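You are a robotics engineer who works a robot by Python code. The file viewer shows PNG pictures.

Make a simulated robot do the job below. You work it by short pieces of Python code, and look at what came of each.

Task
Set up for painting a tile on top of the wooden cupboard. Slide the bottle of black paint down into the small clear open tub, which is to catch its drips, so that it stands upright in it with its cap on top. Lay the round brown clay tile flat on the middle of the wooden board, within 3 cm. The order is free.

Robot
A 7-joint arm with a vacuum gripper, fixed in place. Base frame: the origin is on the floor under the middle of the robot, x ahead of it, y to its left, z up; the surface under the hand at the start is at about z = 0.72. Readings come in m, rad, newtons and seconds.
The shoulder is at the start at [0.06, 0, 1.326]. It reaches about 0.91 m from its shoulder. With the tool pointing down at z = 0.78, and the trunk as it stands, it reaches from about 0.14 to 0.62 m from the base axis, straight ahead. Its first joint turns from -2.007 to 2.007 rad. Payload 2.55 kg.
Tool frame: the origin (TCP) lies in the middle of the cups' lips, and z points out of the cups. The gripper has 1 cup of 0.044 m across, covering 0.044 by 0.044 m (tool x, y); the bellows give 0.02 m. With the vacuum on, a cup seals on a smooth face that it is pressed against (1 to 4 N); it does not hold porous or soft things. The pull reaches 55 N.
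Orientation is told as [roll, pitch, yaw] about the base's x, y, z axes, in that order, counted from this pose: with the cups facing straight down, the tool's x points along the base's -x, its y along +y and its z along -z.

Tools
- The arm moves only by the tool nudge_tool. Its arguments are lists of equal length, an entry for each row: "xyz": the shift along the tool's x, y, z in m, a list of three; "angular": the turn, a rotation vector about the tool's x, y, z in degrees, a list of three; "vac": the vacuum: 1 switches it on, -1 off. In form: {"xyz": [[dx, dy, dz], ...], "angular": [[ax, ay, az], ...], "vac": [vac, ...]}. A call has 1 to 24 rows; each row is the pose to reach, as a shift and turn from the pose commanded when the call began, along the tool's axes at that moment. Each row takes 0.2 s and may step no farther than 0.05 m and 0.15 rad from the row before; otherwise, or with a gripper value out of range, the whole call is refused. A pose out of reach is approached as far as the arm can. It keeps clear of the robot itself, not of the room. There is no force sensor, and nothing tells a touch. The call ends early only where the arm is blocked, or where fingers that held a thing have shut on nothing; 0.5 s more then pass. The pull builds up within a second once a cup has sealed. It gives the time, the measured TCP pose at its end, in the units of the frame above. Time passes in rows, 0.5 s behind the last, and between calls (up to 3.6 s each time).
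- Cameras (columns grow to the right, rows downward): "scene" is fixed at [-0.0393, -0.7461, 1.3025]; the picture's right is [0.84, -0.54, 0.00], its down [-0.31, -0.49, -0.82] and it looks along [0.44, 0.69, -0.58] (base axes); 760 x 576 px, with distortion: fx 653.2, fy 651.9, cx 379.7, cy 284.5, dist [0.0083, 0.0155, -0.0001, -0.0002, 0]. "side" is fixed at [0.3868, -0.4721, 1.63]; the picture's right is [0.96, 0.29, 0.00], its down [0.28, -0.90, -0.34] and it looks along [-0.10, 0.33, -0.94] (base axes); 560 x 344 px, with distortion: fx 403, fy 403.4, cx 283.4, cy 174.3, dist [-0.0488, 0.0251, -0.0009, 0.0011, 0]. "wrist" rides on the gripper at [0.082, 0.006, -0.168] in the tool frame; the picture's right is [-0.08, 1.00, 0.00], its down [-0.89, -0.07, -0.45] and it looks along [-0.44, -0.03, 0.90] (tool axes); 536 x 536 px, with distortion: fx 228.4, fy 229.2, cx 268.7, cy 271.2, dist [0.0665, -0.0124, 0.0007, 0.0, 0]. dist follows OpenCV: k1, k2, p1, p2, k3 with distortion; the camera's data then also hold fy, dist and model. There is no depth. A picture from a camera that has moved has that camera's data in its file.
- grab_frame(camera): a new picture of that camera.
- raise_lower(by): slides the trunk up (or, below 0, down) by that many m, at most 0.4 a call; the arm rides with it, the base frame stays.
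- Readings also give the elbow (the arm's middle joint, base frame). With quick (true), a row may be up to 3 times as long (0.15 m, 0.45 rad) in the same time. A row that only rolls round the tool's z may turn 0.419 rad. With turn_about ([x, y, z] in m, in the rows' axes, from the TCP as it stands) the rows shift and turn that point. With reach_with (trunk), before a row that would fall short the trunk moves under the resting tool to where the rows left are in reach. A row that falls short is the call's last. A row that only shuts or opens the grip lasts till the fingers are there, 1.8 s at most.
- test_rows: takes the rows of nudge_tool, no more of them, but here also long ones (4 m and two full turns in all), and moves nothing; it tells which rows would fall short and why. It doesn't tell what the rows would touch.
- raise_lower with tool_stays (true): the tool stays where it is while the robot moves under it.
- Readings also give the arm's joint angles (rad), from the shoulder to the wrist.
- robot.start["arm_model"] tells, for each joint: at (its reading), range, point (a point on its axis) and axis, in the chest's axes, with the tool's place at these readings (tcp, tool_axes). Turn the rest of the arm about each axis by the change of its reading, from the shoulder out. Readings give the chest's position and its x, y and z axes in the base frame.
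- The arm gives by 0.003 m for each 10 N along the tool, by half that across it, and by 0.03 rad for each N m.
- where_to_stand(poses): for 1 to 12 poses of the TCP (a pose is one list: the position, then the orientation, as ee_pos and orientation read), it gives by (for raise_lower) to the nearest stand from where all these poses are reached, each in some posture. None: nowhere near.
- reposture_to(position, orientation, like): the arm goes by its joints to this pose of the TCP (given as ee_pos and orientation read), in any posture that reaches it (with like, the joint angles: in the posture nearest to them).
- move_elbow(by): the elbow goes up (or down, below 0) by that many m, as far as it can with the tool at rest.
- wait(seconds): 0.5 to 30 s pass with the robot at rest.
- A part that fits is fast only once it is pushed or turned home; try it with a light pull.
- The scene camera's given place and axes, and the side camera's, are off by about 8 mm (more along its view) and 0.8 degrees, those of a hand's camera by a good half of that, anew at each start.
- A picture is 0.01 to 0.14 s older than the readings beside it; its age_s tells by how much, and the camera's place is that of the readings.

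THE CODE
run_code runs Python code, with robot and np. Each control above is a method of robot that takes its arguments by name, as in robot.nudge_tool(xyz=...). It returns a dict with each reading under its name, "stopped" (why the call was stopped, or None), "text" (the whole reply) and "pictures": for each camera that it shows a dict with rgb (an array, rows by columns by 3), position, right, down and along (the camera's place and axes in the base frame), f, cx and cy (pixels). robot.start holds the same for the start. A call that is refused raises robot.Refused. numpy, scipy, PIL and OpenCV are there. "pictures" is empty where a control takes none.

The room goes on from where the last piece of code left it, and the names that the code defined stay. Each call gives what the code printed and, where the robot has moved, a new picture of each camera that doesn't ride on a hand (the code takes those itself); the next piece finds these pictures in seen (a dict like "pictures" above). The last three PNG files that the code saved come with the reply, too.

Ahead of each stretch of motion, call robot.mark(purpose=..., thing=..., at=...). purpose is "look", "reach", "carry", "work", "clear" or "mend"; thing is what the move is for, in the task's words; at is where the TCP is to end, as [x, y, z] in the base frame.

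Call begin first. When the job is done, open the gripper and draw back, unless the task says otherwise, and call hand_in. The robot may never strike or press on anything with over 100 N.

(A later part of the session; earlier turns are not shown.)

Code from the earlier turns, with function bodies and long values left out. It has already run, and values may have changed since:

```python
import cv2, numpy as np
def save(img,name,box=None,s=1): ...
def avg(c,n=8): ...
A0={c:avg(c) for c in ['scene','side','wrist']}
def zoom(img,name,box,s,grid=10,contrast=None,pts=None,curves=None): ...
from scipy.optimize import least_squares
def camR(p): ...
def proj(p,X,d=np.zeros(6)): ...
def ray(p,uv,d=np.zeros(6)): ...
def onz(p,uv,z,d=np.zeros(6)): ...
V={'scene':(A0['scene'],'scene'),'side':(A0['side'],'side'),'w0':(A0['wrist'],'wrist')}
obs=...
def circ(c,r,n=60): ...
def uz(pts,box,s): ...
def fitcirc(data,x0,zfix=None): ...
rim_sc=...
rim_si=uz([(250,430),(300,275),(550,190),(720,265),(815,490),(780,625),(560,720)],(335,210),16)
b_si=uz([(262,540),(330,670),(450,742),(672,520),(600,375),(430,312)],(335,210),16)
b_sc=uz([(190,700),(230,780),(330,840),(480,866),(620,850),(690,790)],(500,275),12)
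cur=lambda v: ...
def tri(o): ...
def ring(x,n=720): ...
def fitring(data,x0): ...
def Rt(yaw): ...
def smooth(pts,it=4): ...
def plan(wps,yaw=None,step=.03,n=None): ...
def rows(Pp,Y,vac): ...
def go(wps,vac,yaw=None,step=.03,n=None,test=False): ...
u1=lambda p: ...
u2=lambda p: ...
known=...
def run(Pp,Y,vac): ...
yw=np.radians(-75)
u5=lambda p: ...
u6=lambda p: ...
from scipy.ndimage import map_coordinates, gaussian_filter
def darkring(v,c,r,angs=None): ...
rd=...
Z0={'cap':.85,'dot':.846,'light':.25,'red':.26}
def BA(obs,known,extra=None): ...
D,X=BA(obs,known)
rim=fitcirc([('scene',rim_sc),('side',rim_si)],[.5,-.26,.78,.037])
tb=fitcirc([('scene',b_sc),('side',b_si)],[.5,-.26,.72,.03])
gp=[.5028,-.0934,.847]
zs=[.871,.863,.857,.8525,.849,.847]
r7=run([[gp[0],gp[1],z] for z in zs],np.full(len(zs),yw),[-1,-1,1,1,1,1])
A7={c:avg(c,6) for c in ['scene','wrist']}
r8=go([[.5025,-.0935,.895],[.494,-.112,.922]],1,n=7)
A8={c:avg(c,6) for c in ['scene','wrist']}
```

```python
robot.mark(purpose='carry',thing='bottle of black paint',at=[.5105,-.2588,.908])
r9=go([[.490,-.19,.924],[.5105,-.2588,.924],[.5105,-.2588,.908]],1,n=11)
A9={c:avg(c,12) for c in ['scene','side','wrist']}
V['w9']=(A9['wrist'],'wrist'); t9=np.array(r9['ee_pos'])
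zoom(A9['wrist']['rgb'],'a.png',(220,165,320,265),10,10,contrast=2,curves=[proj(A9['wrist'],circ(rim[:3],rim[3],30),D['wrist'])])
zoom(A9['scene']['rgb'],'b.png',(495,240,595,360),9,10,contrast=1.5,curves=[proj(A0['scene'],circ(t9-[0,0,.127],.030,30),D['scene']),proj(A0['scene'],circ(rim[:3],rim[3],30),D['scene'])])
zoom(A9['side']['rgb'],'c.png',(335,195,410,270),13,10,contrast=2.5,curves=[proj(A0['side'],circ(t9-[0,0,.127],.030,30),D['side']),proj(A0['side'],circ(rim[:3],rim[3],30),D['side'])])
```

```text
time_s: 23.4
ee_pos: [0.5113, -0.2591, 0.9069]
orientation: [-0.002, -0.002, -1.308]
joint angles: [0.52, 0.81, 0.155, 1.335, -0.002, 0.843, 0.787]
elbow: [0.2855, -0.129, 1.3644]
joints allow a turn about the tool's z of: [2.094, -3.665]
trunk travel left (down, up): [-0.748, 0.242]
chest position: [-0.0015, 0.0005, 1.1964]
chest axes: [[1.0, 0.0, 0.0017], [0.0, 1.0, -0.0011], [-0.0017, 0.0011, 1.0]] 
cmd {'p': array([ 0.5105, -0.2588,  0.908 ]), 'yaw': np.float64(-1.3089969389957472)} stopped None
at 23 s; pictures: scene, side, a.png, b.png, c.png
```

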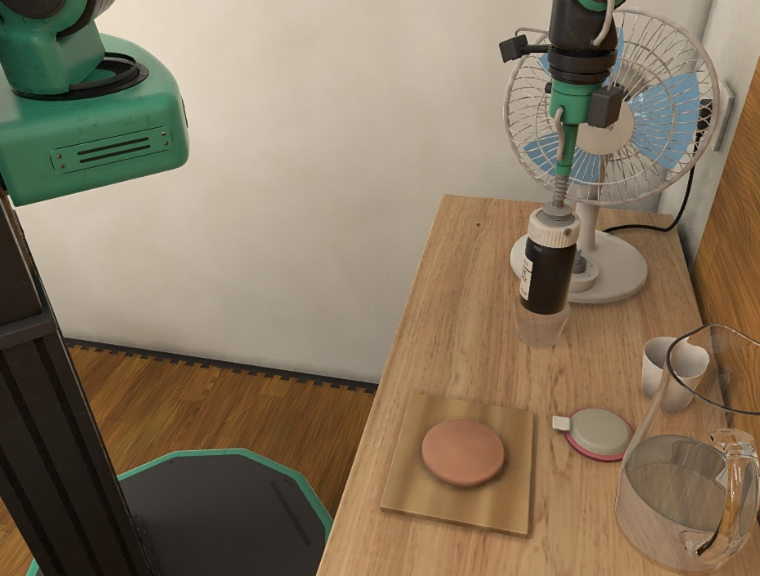

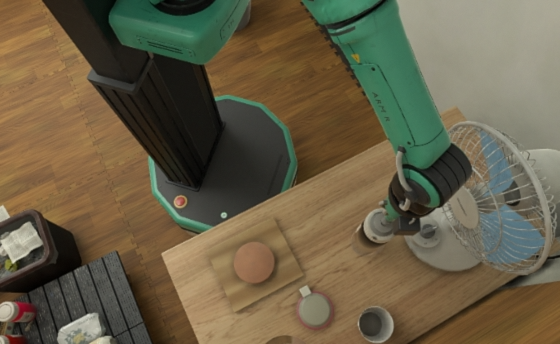

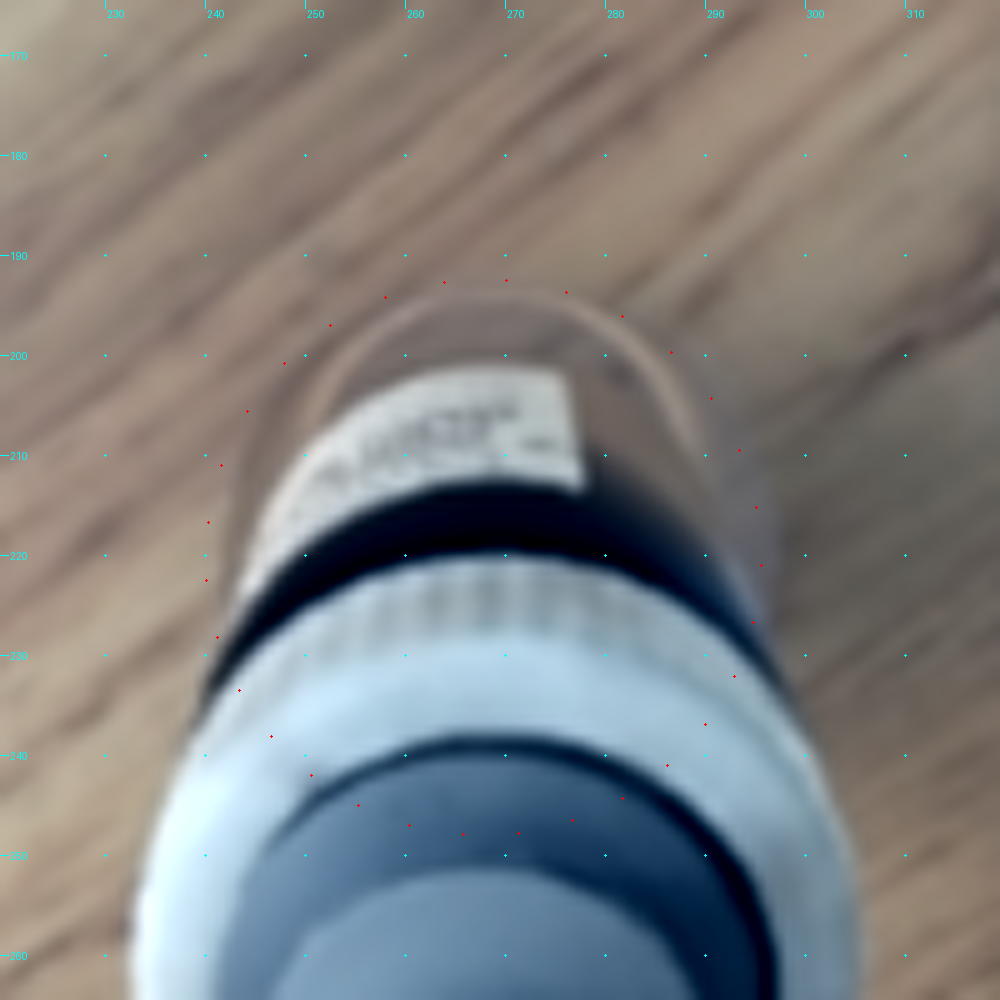

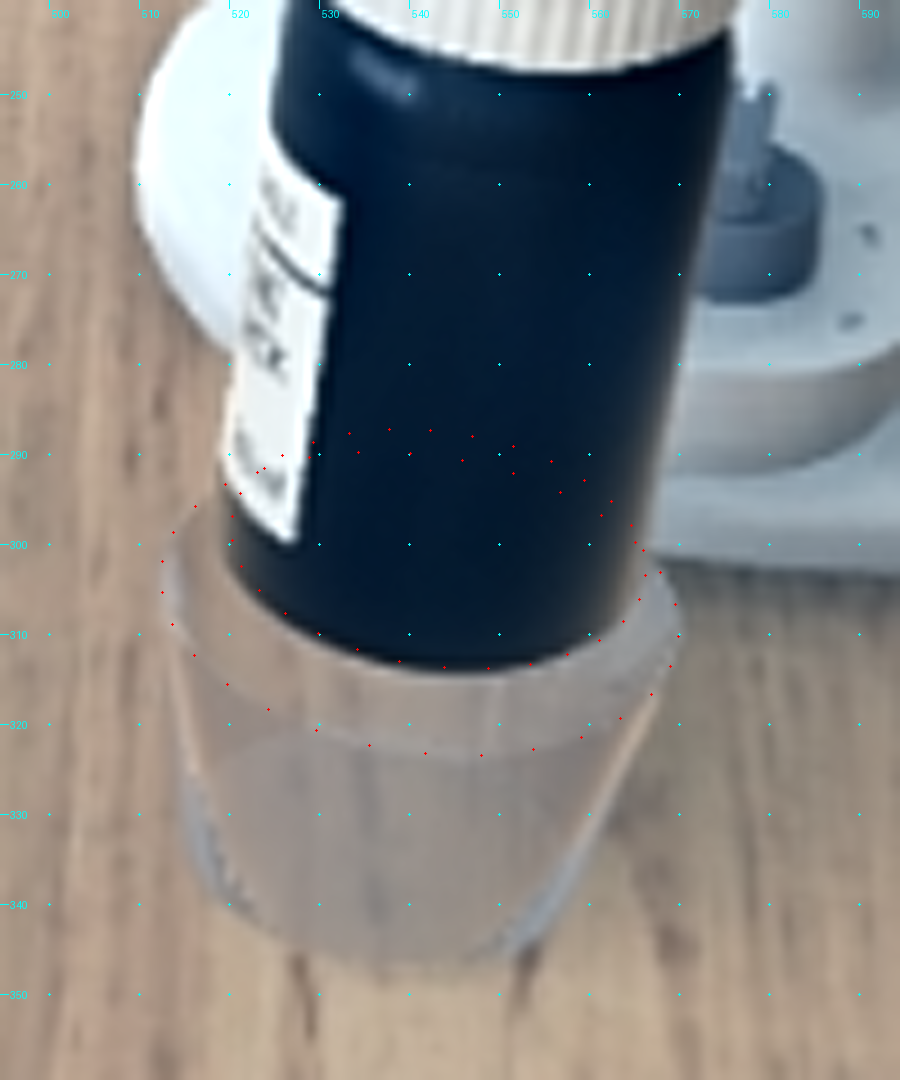

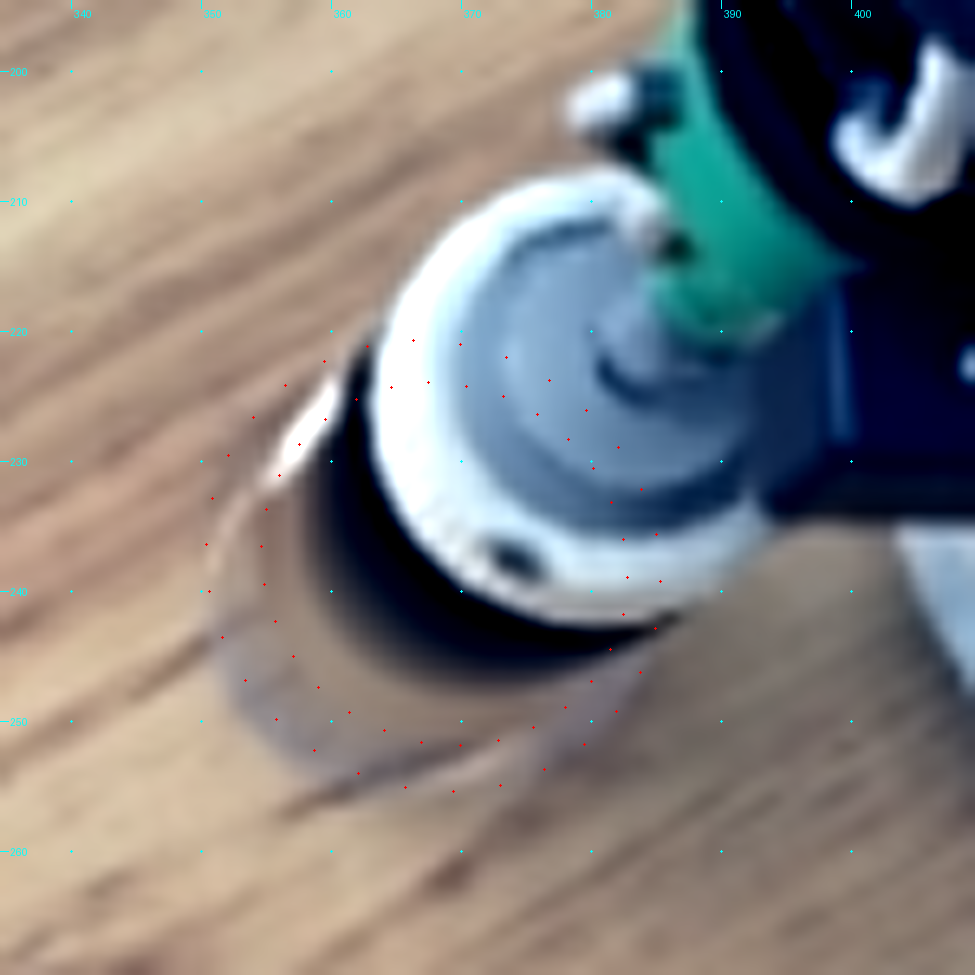

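```python
ip=[.5111,-.2585,.851]
robot.mark(purpose='carry',thing='bottle of black paint',at=ip)
zs=[.903,.896,.888,.880,.873,.867,.862,.858,.855,.8525,.851]
r10=run([[ip[0],ip[1],z] for z in zs],np.full(len(zs),yw),1)
A10={c:avg(c,10) for c in ['scene','side','wrist']}; t10=np.array(r10['ee_pos'])
zoom(A10['wrist']['rgb'],'a.png',(220,165,320,265),9,10,contrast=2)
zoom(A10['scene']['rgb'],'b.png',(495,230,595,360),8,10,contrast=1.3,curves=[proj(A0['scene'],circ(tb[:3],tb[3],30),D['scene']),proj(A0['scene'],circ(rim[:3],rim[3],30),D['scene'])])
```

```text
time_s: 26.1
ee_pos: [0.5141, -0.261, 0.8684]
orientation: [-0.003, 0.001, -1.308]
joint angles: [0.52, 0.916, 0.164, 1.258, 0.0, 0.81, 0.787]
elbow: [0.3026, -0.1383, 1.3357]
joints allow a turn about the tool's z of: [2.094, -3.665]
trunk travel left (down, up): [-0.748, 0.242]
chest position: [-0.0065, 0.0033, 1.1956]
chest axes: [[1.0, 0.0, 0.0051], [0.0, 1.0, -0.0028], [-0.0051, 0.0028, 1.0]] 
cmd {'p': array([ 0.5111, -0.2585,  0.851 ]), 'yaw': np.float64(-1.3089969389957472)} stopped None
at 26 s; pictures: scene, side, a.png, b.png
```

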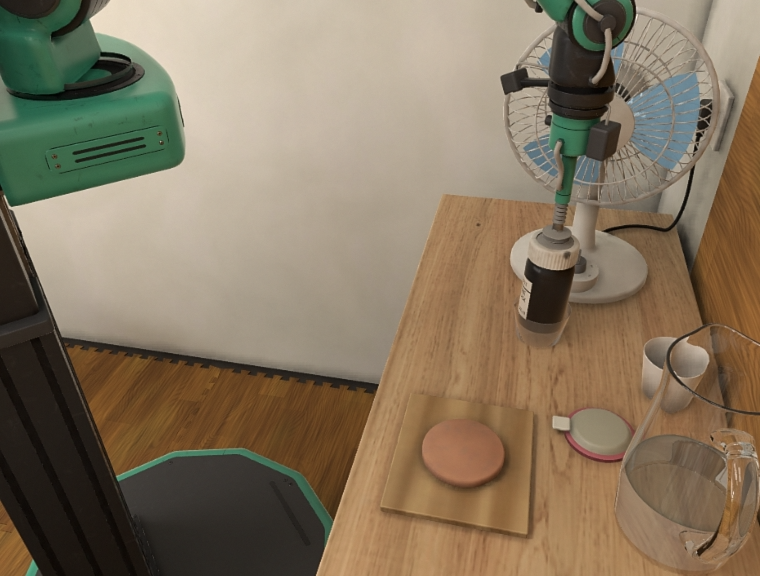

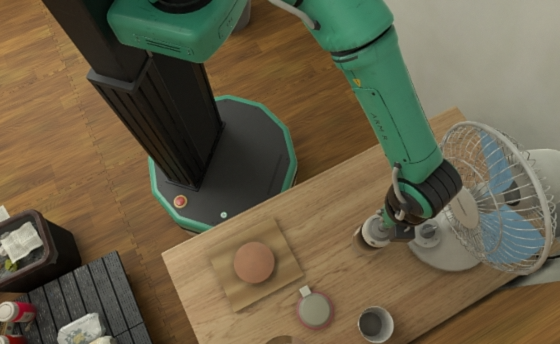

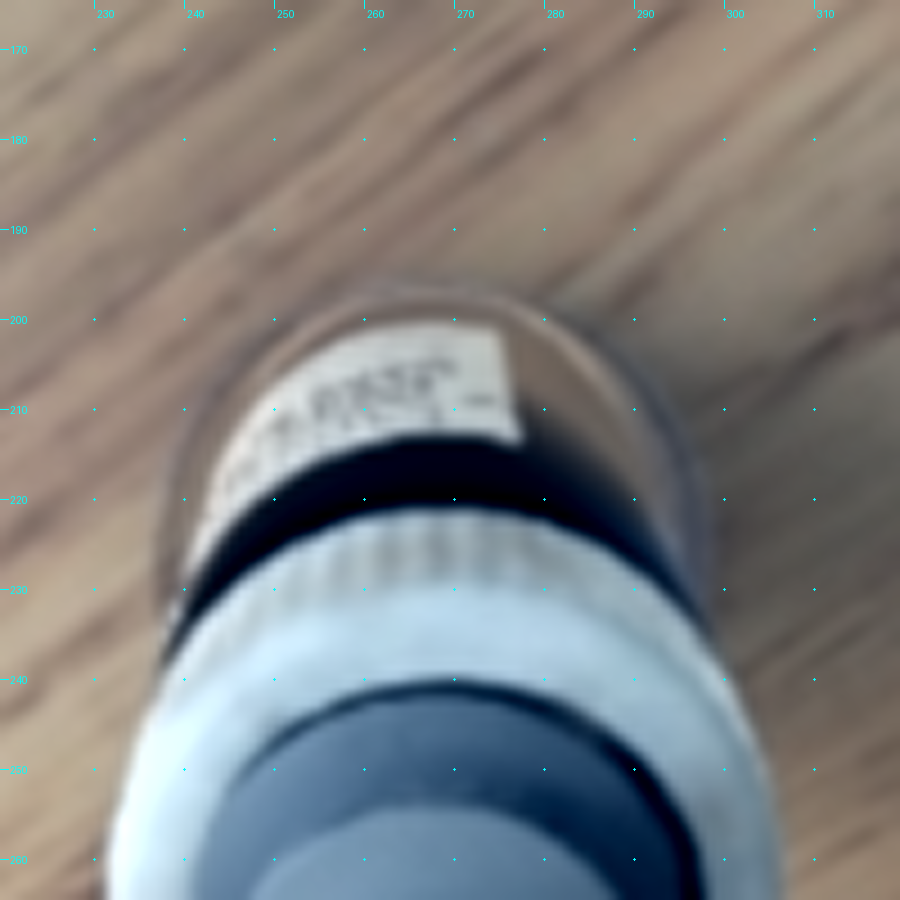

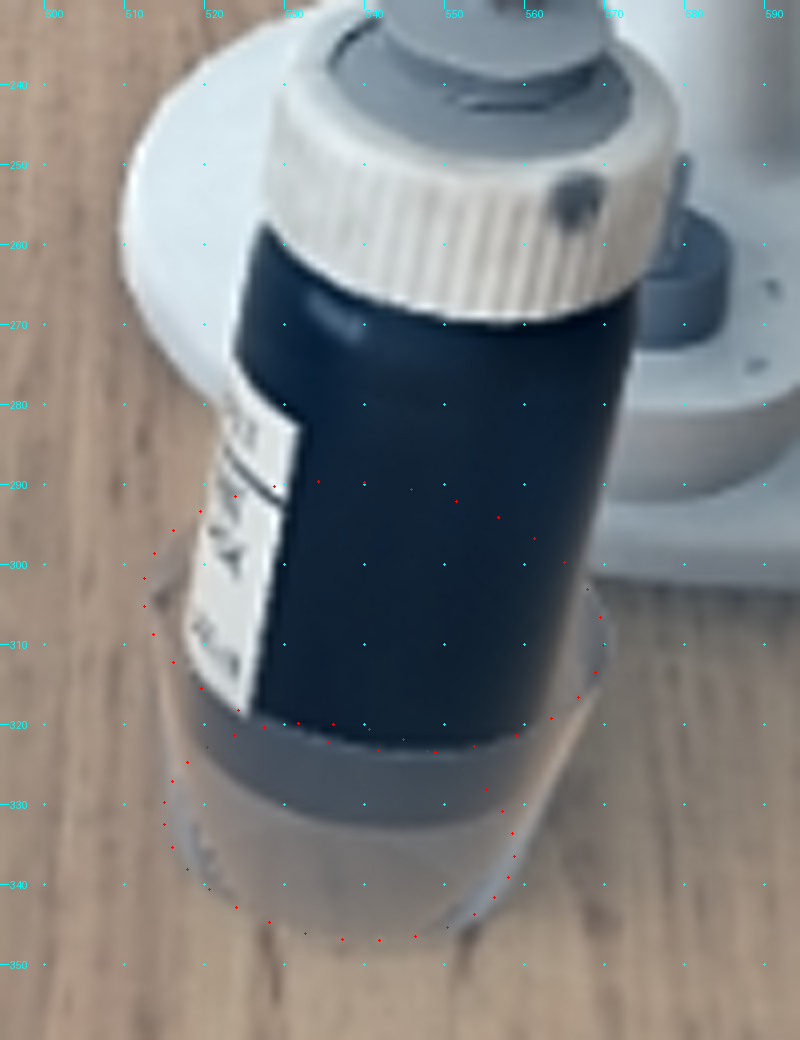

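```python
V['sc10']=(A10['scene'],'scene'); V['si10']=(A10['side'],'side')
zoom(A10['side']['rgb'],'a.png',(335,195,410,270),13,10,contrast=2)
im=np.concatenate([A[k]['rgb'][275:355,505:580] for A,k in [(A0,'scene'),(A10,'scene')]],1)
zoom(im,'b.png',(0,0,150,80),10,10,contrast=1.8)
zoom(A0['scene']['rgb'],'c.png',(505,280,580,355),13,10,contrast=2.5,curves=[proj(A0['scene'],circ([.5108,-.2574,z],.0305,50),D['scene']) for z in (.723,.745)])
print(fitcirc([('scene',uz([(200,750),(250,790),(320,820),(400,830),(470,820),(520,790)],(495,230),8))],[.511,-.258,.745,.03],.745))
```

```text
[ 0.5135 -0.2567  0.745   0.0302] 0.13
[ 0.5135116  -0.25673186  0.745       0.03016977]
at 26 s; pictures: a.png, b.png, c.png
```

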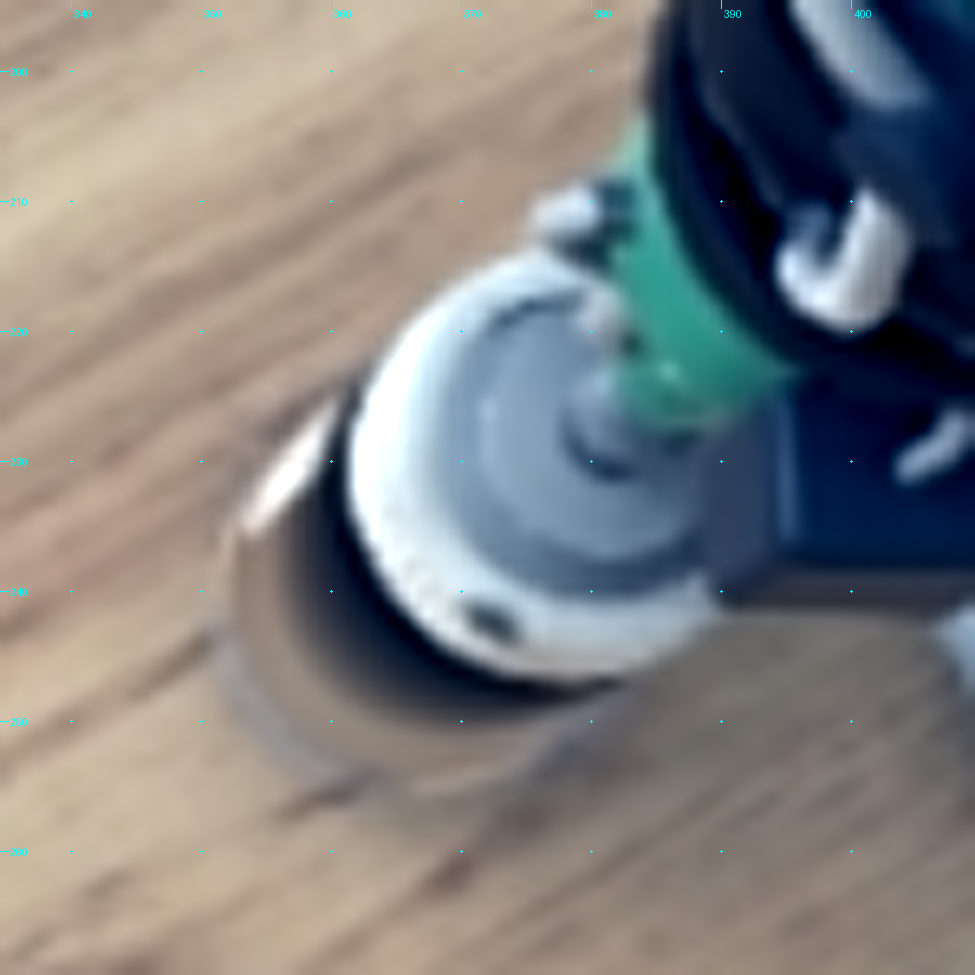

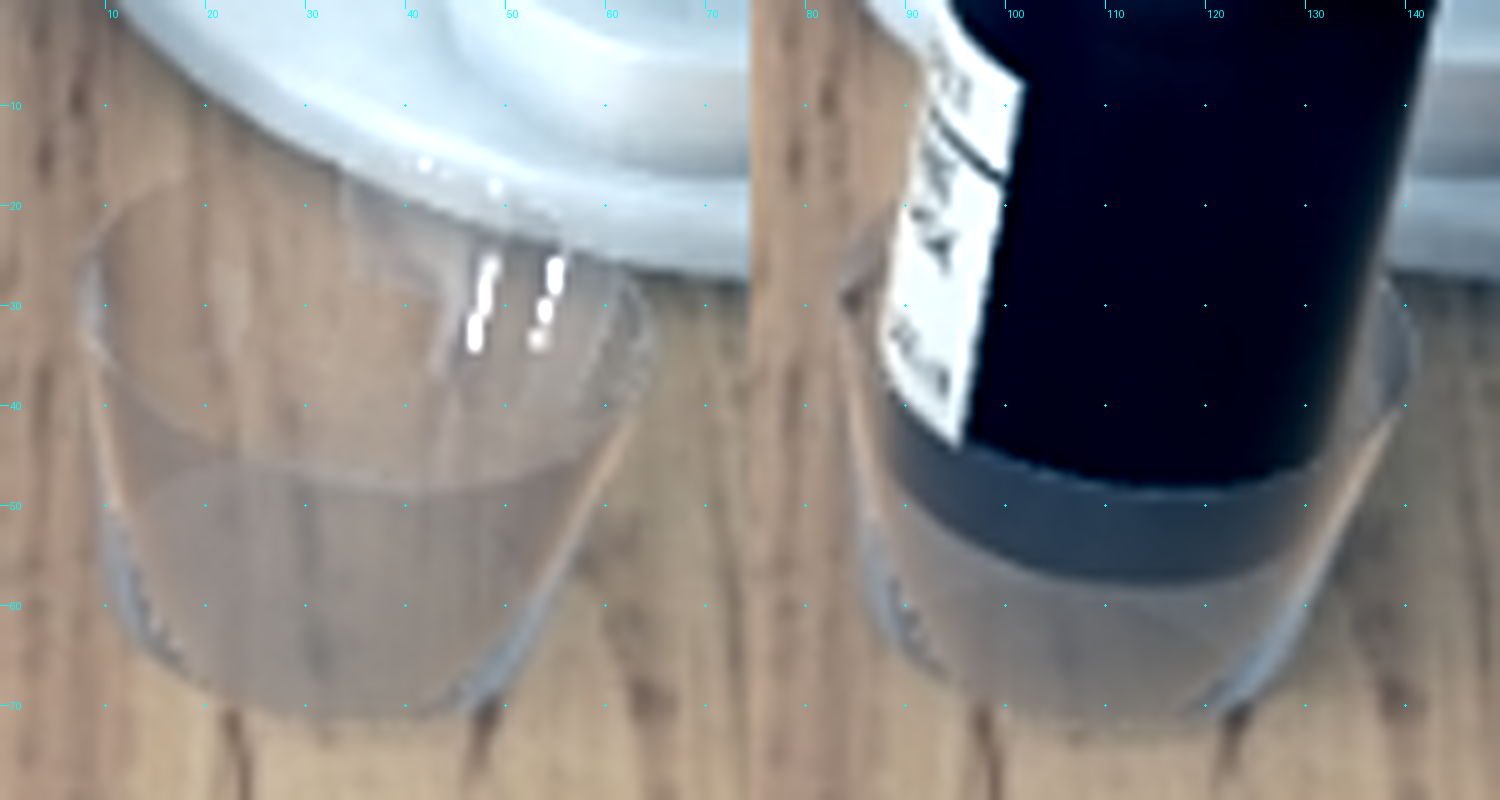

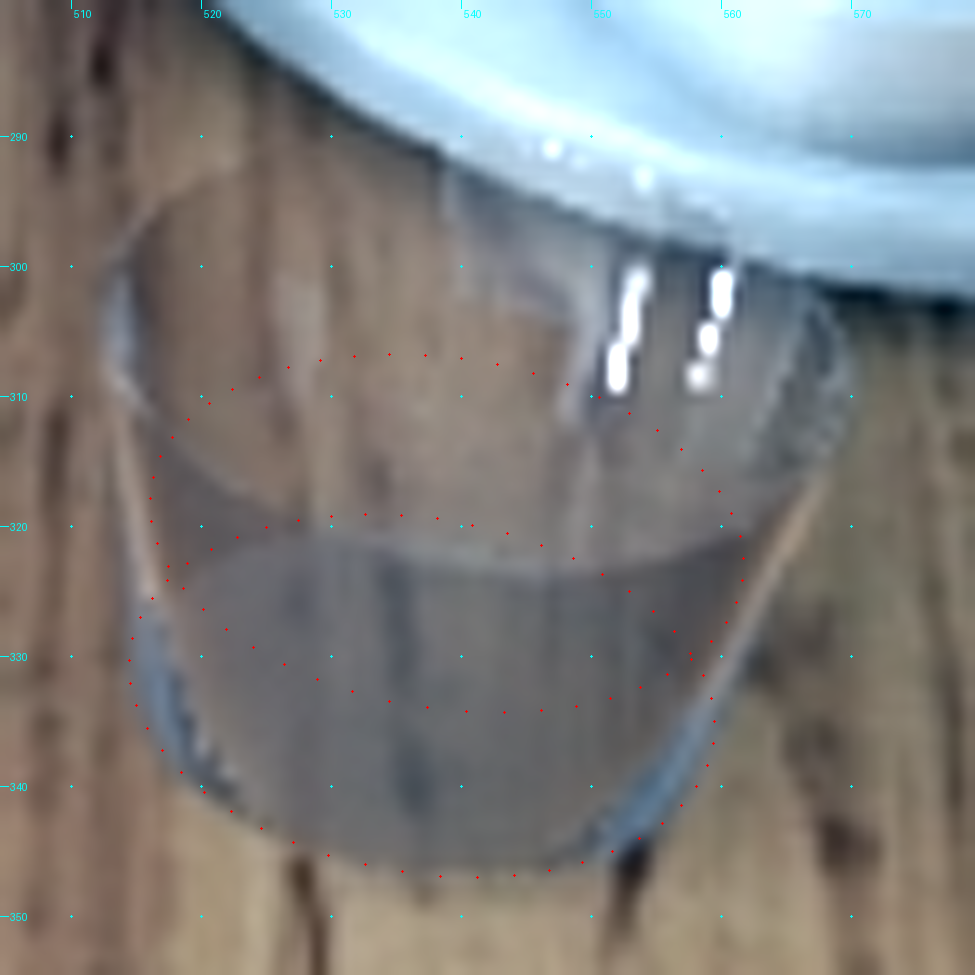

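```python
ip=[.5112,-.259,.870]
robot.mark(purpose='carry',thing='bottle of black paint',at=ip)
zs=[.856,.862,.867,.870]
r11=run([[ip[0],ip[1],z] for z in zs],np.full(len(zs),yw),1)
A11={c:avg(c,10) for c in ['scene','side','wrist']}; t11=np.array(r11['ee_pos'])
zoom(A11['wrist']['rgb'],'a.png',(220,180,320,300),8,10,contrast=2)
im=np.concatenate([A['scene']['rgb'][215:355,505:590] for A in (A9,A10,A11)],1)
zoom(im,'b.png',(0,0,255,140),6,10,contrast=1.3)
zoom(A11['side']['rgb'],'c.png',(335,195,410,270),12,10,contrast=2)
```

```text
time_s: 27.2
ee_pos: [0.5125, -0.2599, 0.8699]
orientation: [-0.002, -0.001, -1.308]
joint angles: [0.522, 0.88, 0.18, 1.3, 0.0, 0.784, 0.785]
elbow: [0.2971, -0.1386, 1.3413]
joints allow a turn about the tool's z of: [2.094, -3.665]
trunk travel left (down, up): [-0.748, 0.242]
chest position: [-0.0019, 0.0006, 1.195]
chest axes: [[1.0, 0.0, 0.0017], [0.0, 1.0, -0.0011], [-0.0017, 0.0011, 1.0]] 
cmd {'p': array([ 0.5112, -0.259 ,  0.87  ]), 'yaw': np.float64(-1.3089969389957472)} stopped None
at 27 s; pictures: scene, side, a.png, b.png, c.png
```

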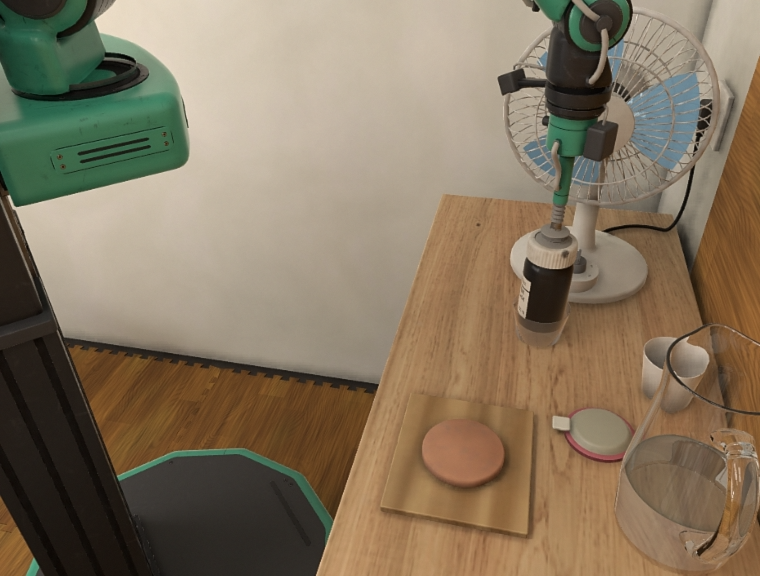

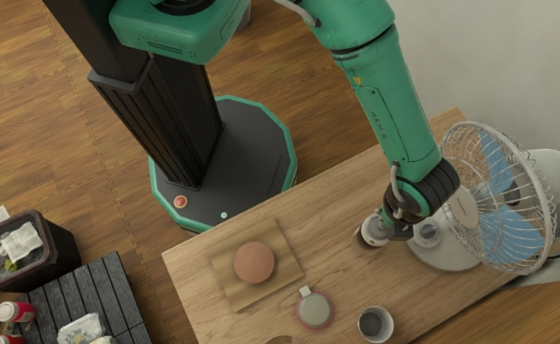

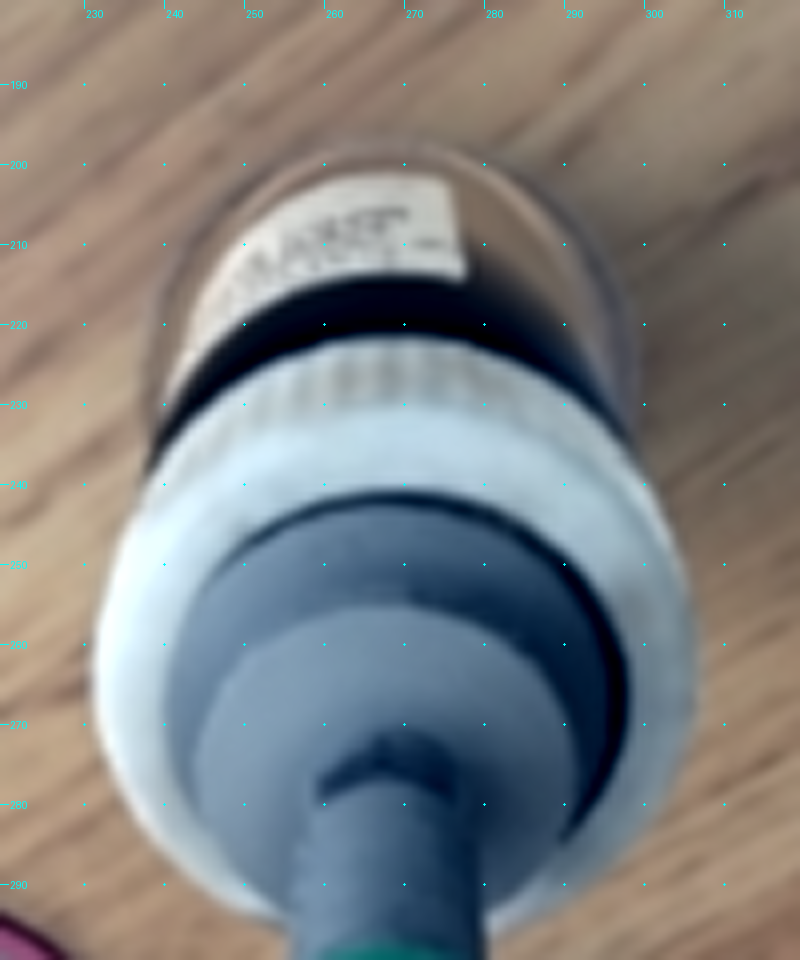

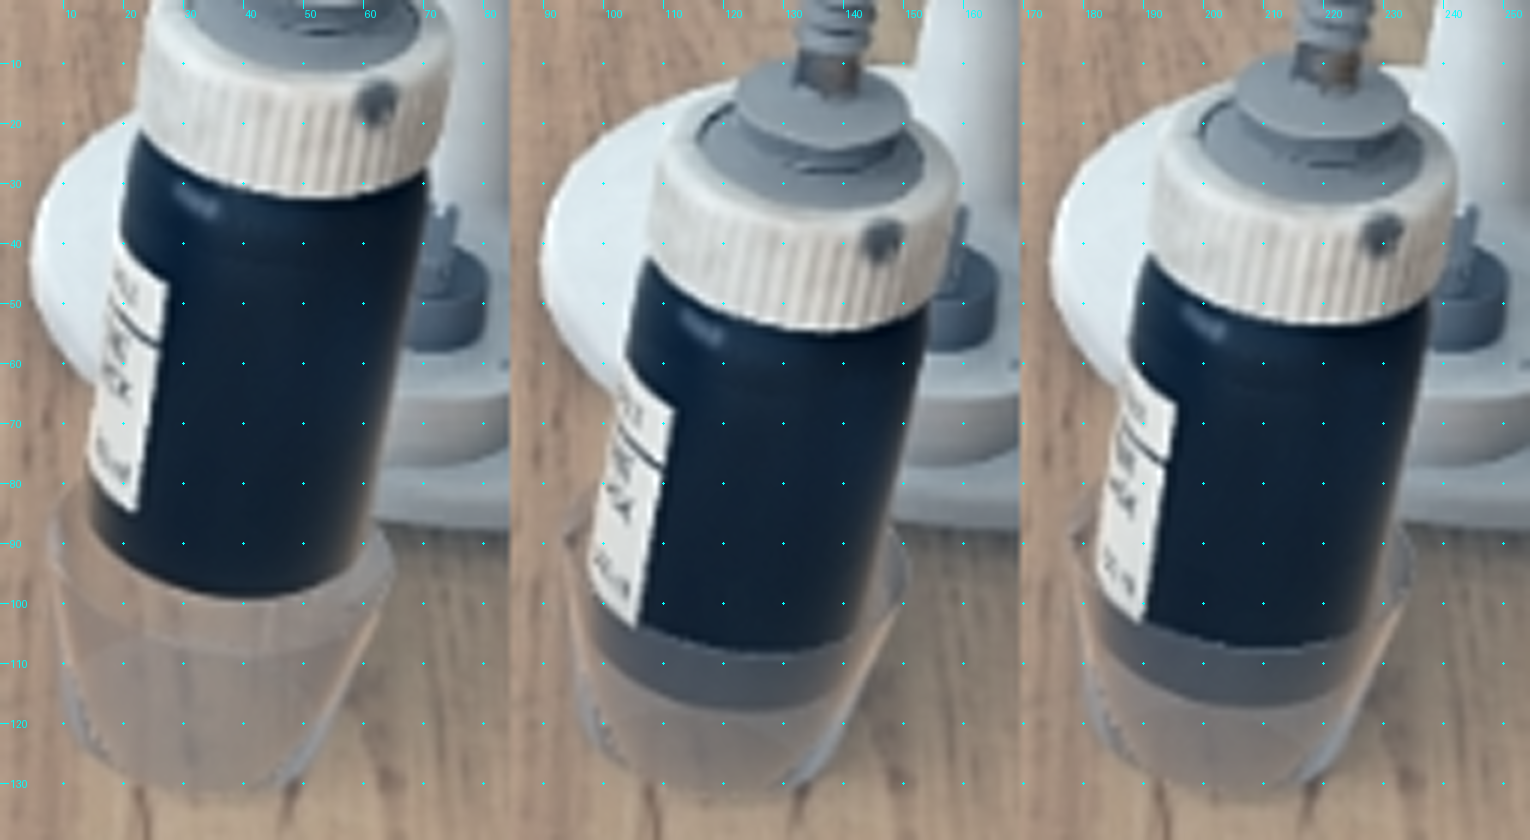

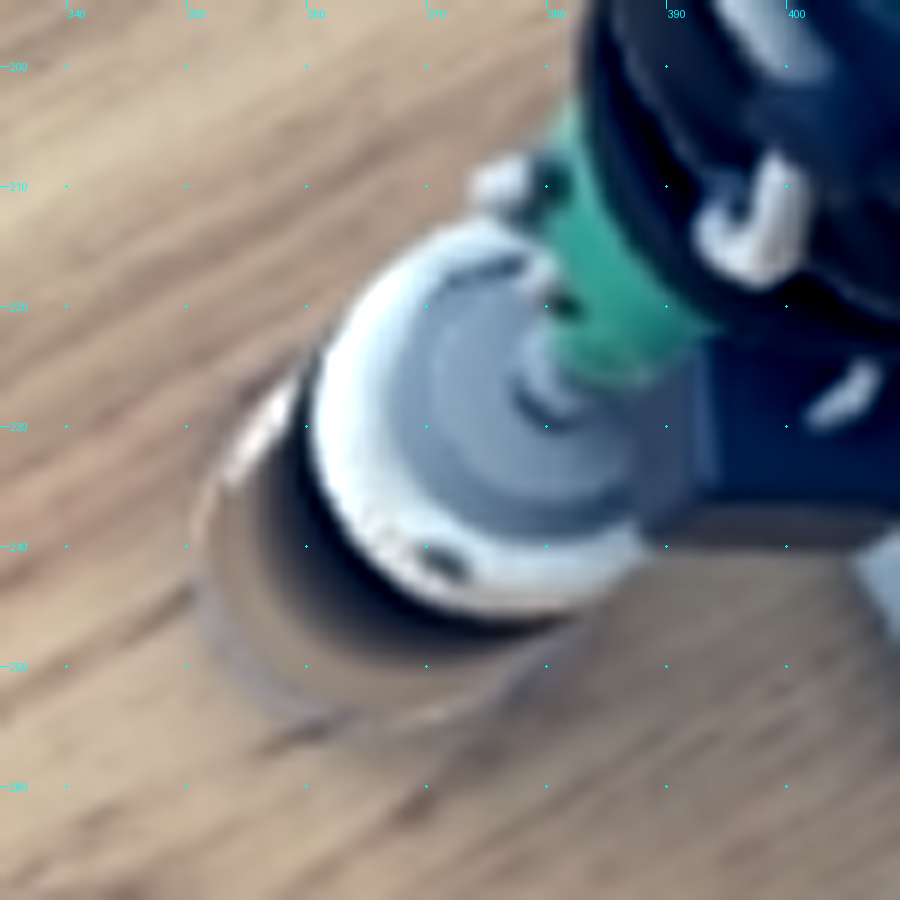

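```python
A11['scene']=avg('scene',20)
def col(A): 
    a=A['scene']['rgb']; return a
im=np.concatenate([A['scene']['rgb'][295:355,508:576] for A in (A9,A10,A11)],1)
br=(im[...,2]/(im[...,0]+1e-3)); br=np.clip((br-.45)/.45,0,1)*255
zoom(np.concatenate([np.clip((im-im.mean((0,1)))*2.2+110,0,255),np.repeat(br[...,None],3,2)],0),'a.png',(0,0,204,120),8,10)
def shift(a,b,box):
    x0,y0,x1,y1=box; yy,xx=np.mgrid[y0:y1,x0:x1]
    fa=gaussian_filter(a[...,2]/a[...,0],.7); fb=gaussian_filter(b[...,2]/b[...,0],.7)
    s=least_squares(lambda d:(map_coordinates(fb,[yy+d[1],xx+d[0]],order=3)*(1+d[2])+d[3]-fa[y0:y1,x0:x1]).ravel(),[.1,.1,0,0],diff_step=None)
    return s.x.round(2)
for A in (A10,A11): print(shift(A9['scene']['rgb'],A['scene']['rgb'],(510,336,565,352)))
print(proj(A0['scene'],[[.511,-.258,.72],[.511,-.258,.721],[.512,-.258,.72],[.511,-.257,.72]],D['scene']))
```

```text
code24:10: RuntimeWarning: divide by zero encountered in divide
  fa=gaussian_filter(a[...,2]/a[...,0],.7); fb=gaussian_filter(b[...,2]/b[...,0],.7)
code24:10: RuntimeWarning: invalid value encountered in divide
  fa=gaussian_filter(a[...,2]/a[...,0],.7); fb=gaussian_filter(b[...,2]/b[...,0],.7)
Traceback (most recent call last):
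  File "code24", line 13, in <module>
    for A in (A10,A11): print(shift(A9['scene']['rgb'],A['scene']['rgb'],(510,336,565,352)))
                              ~~~~~^^^^^^^^^^^^^^^^^^^^^^^^^^^^^^^^^^^^^^^^^^^^^^^^^^^^^^^^
  File "code24", line 11, in shift
    s=least_squares(lambda d:(map_coordinates(fb,[yy+d[1],xx+d[0]],order=3)*(1+d[2])+d[3]-fa[y0:y1,x0:x1]).ravel(),[.1,.1,0,0],diff_step=None)
ValueError: Residuals are not finite in the initial point.
at 27 s; pictures: a.png
```

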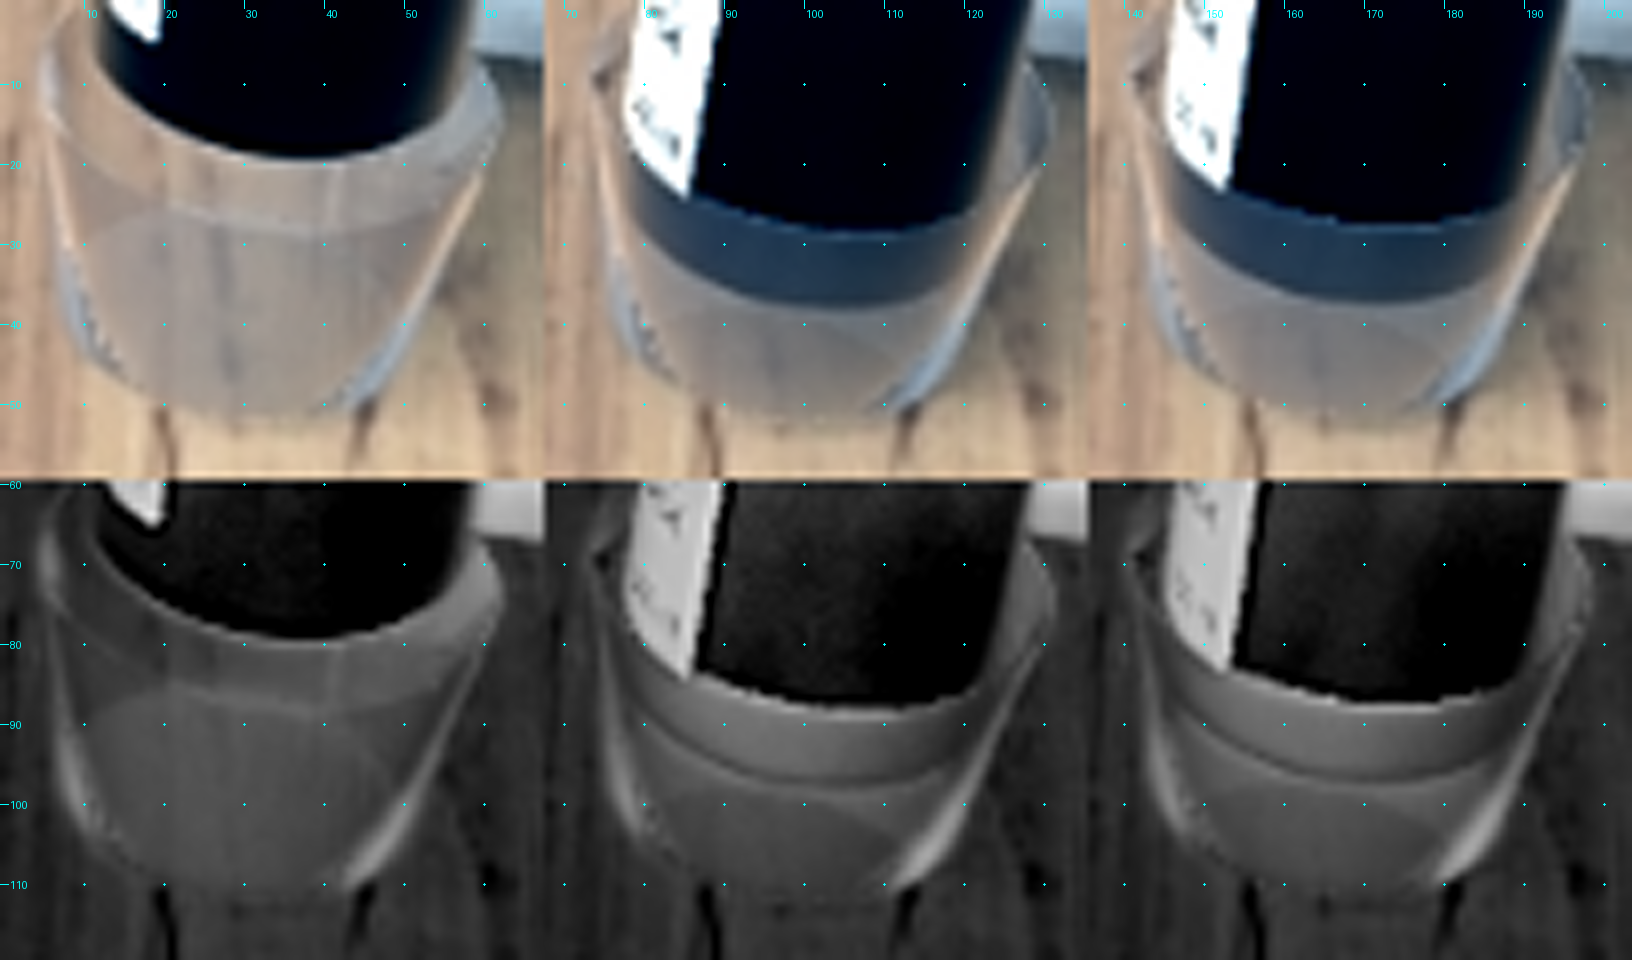

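```python
end=[.44,-.245,.98]
robot.mark(purpose='clear',thing='bottle of black paint',at=end)
zs=[.868,.868,.868,.868,.868,.869,.871,.876,.884,.897]
r12=run([[ip[0],ip[1],z] for z in zs],np.full(len(zs),yw),[1,1]+[-1]*8)
w=robot.grab_frame(camera='scene')['pictures']['scene']
chg=np.abs(w['rgb'][258:340,520:565].astype(float)-A11['scene']['rgb'][258:340,520:565]).mean(); print('bottle change',chg)
if chg<12: r13=go([[ip[0],ip[1],.945],end],-1,step=.04)
A12={c:avg(c,10) for c in ['scene','side','wrist']}
zoom(A12['wrist']['rgb'],'a.png',(100,120,420,400),3,20)
im=np.concatenate([A['scene']['rgb'][215:355,505:590] for A in (A11,A12)],1)
zoom(im,'b.png',(0,0,170,140),7,10,contrast=1.3)
zoom(A12['side']['rgb'],'c.png',(195,190,410,325),6,10)
```

```text
time_s: 29.9
ee_pos: [0.5139, -0.2587, 0.8961]
orientation: [-0.003, -0.001, -1.308]
joint angles: [0.52, 0.82, 0.171, 1.33, 0.0, 0.82, 0.787]
elbow: [0.2901, -0.1336, 1.3561]
joints allow a turn about the tool's z of: [2.094, -3.665]
trunk travel left (down, up): [-0.748, 0.242]
chest position: [0.0016, -0.0006, 1.1953]
chest axes: [[1.0, 0.0, -0.0011], [0.0, 1.0, 0.0], [0.0011, 0.0, 1.0]] 
cmd {'p': array([ 0.5112, -0.259 ,  0.897 ]), 'yaw': np.float64(-1.3089969389957472)} stopped None
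bottle change 5.18616982836495
time_s: 32.0
ee_pos: [0.4423, -0.2466, 0.9804]
orientation: [-0.002, -0.001, -1.308]
joint angles: [0.574, 0.459, 0.202, 1.639, 0.0, 0.841, 0.735]
elbow: [0.2239, -0.1081, 1.4384]
joints allow a turn about the tool's z of: [2.269, -3.665]
trunk travel left (down, up): [-0.748, 0.242]
chest position: [0.0011, -0.0004, 1.1953]
chest axes: [[1.0, 0.0, -0.0007], [0.0, 1.0, -0.0002], [0.0007, 0.0002, 1.0]] 
cmd {'p': array([ 0.44 , -0.245,  0.98 ]), 'yaw': np.float64(-1.3089969389957472)} stopped None
at 32 s; pictures: scene, side, a.png, b.png, c.png
```

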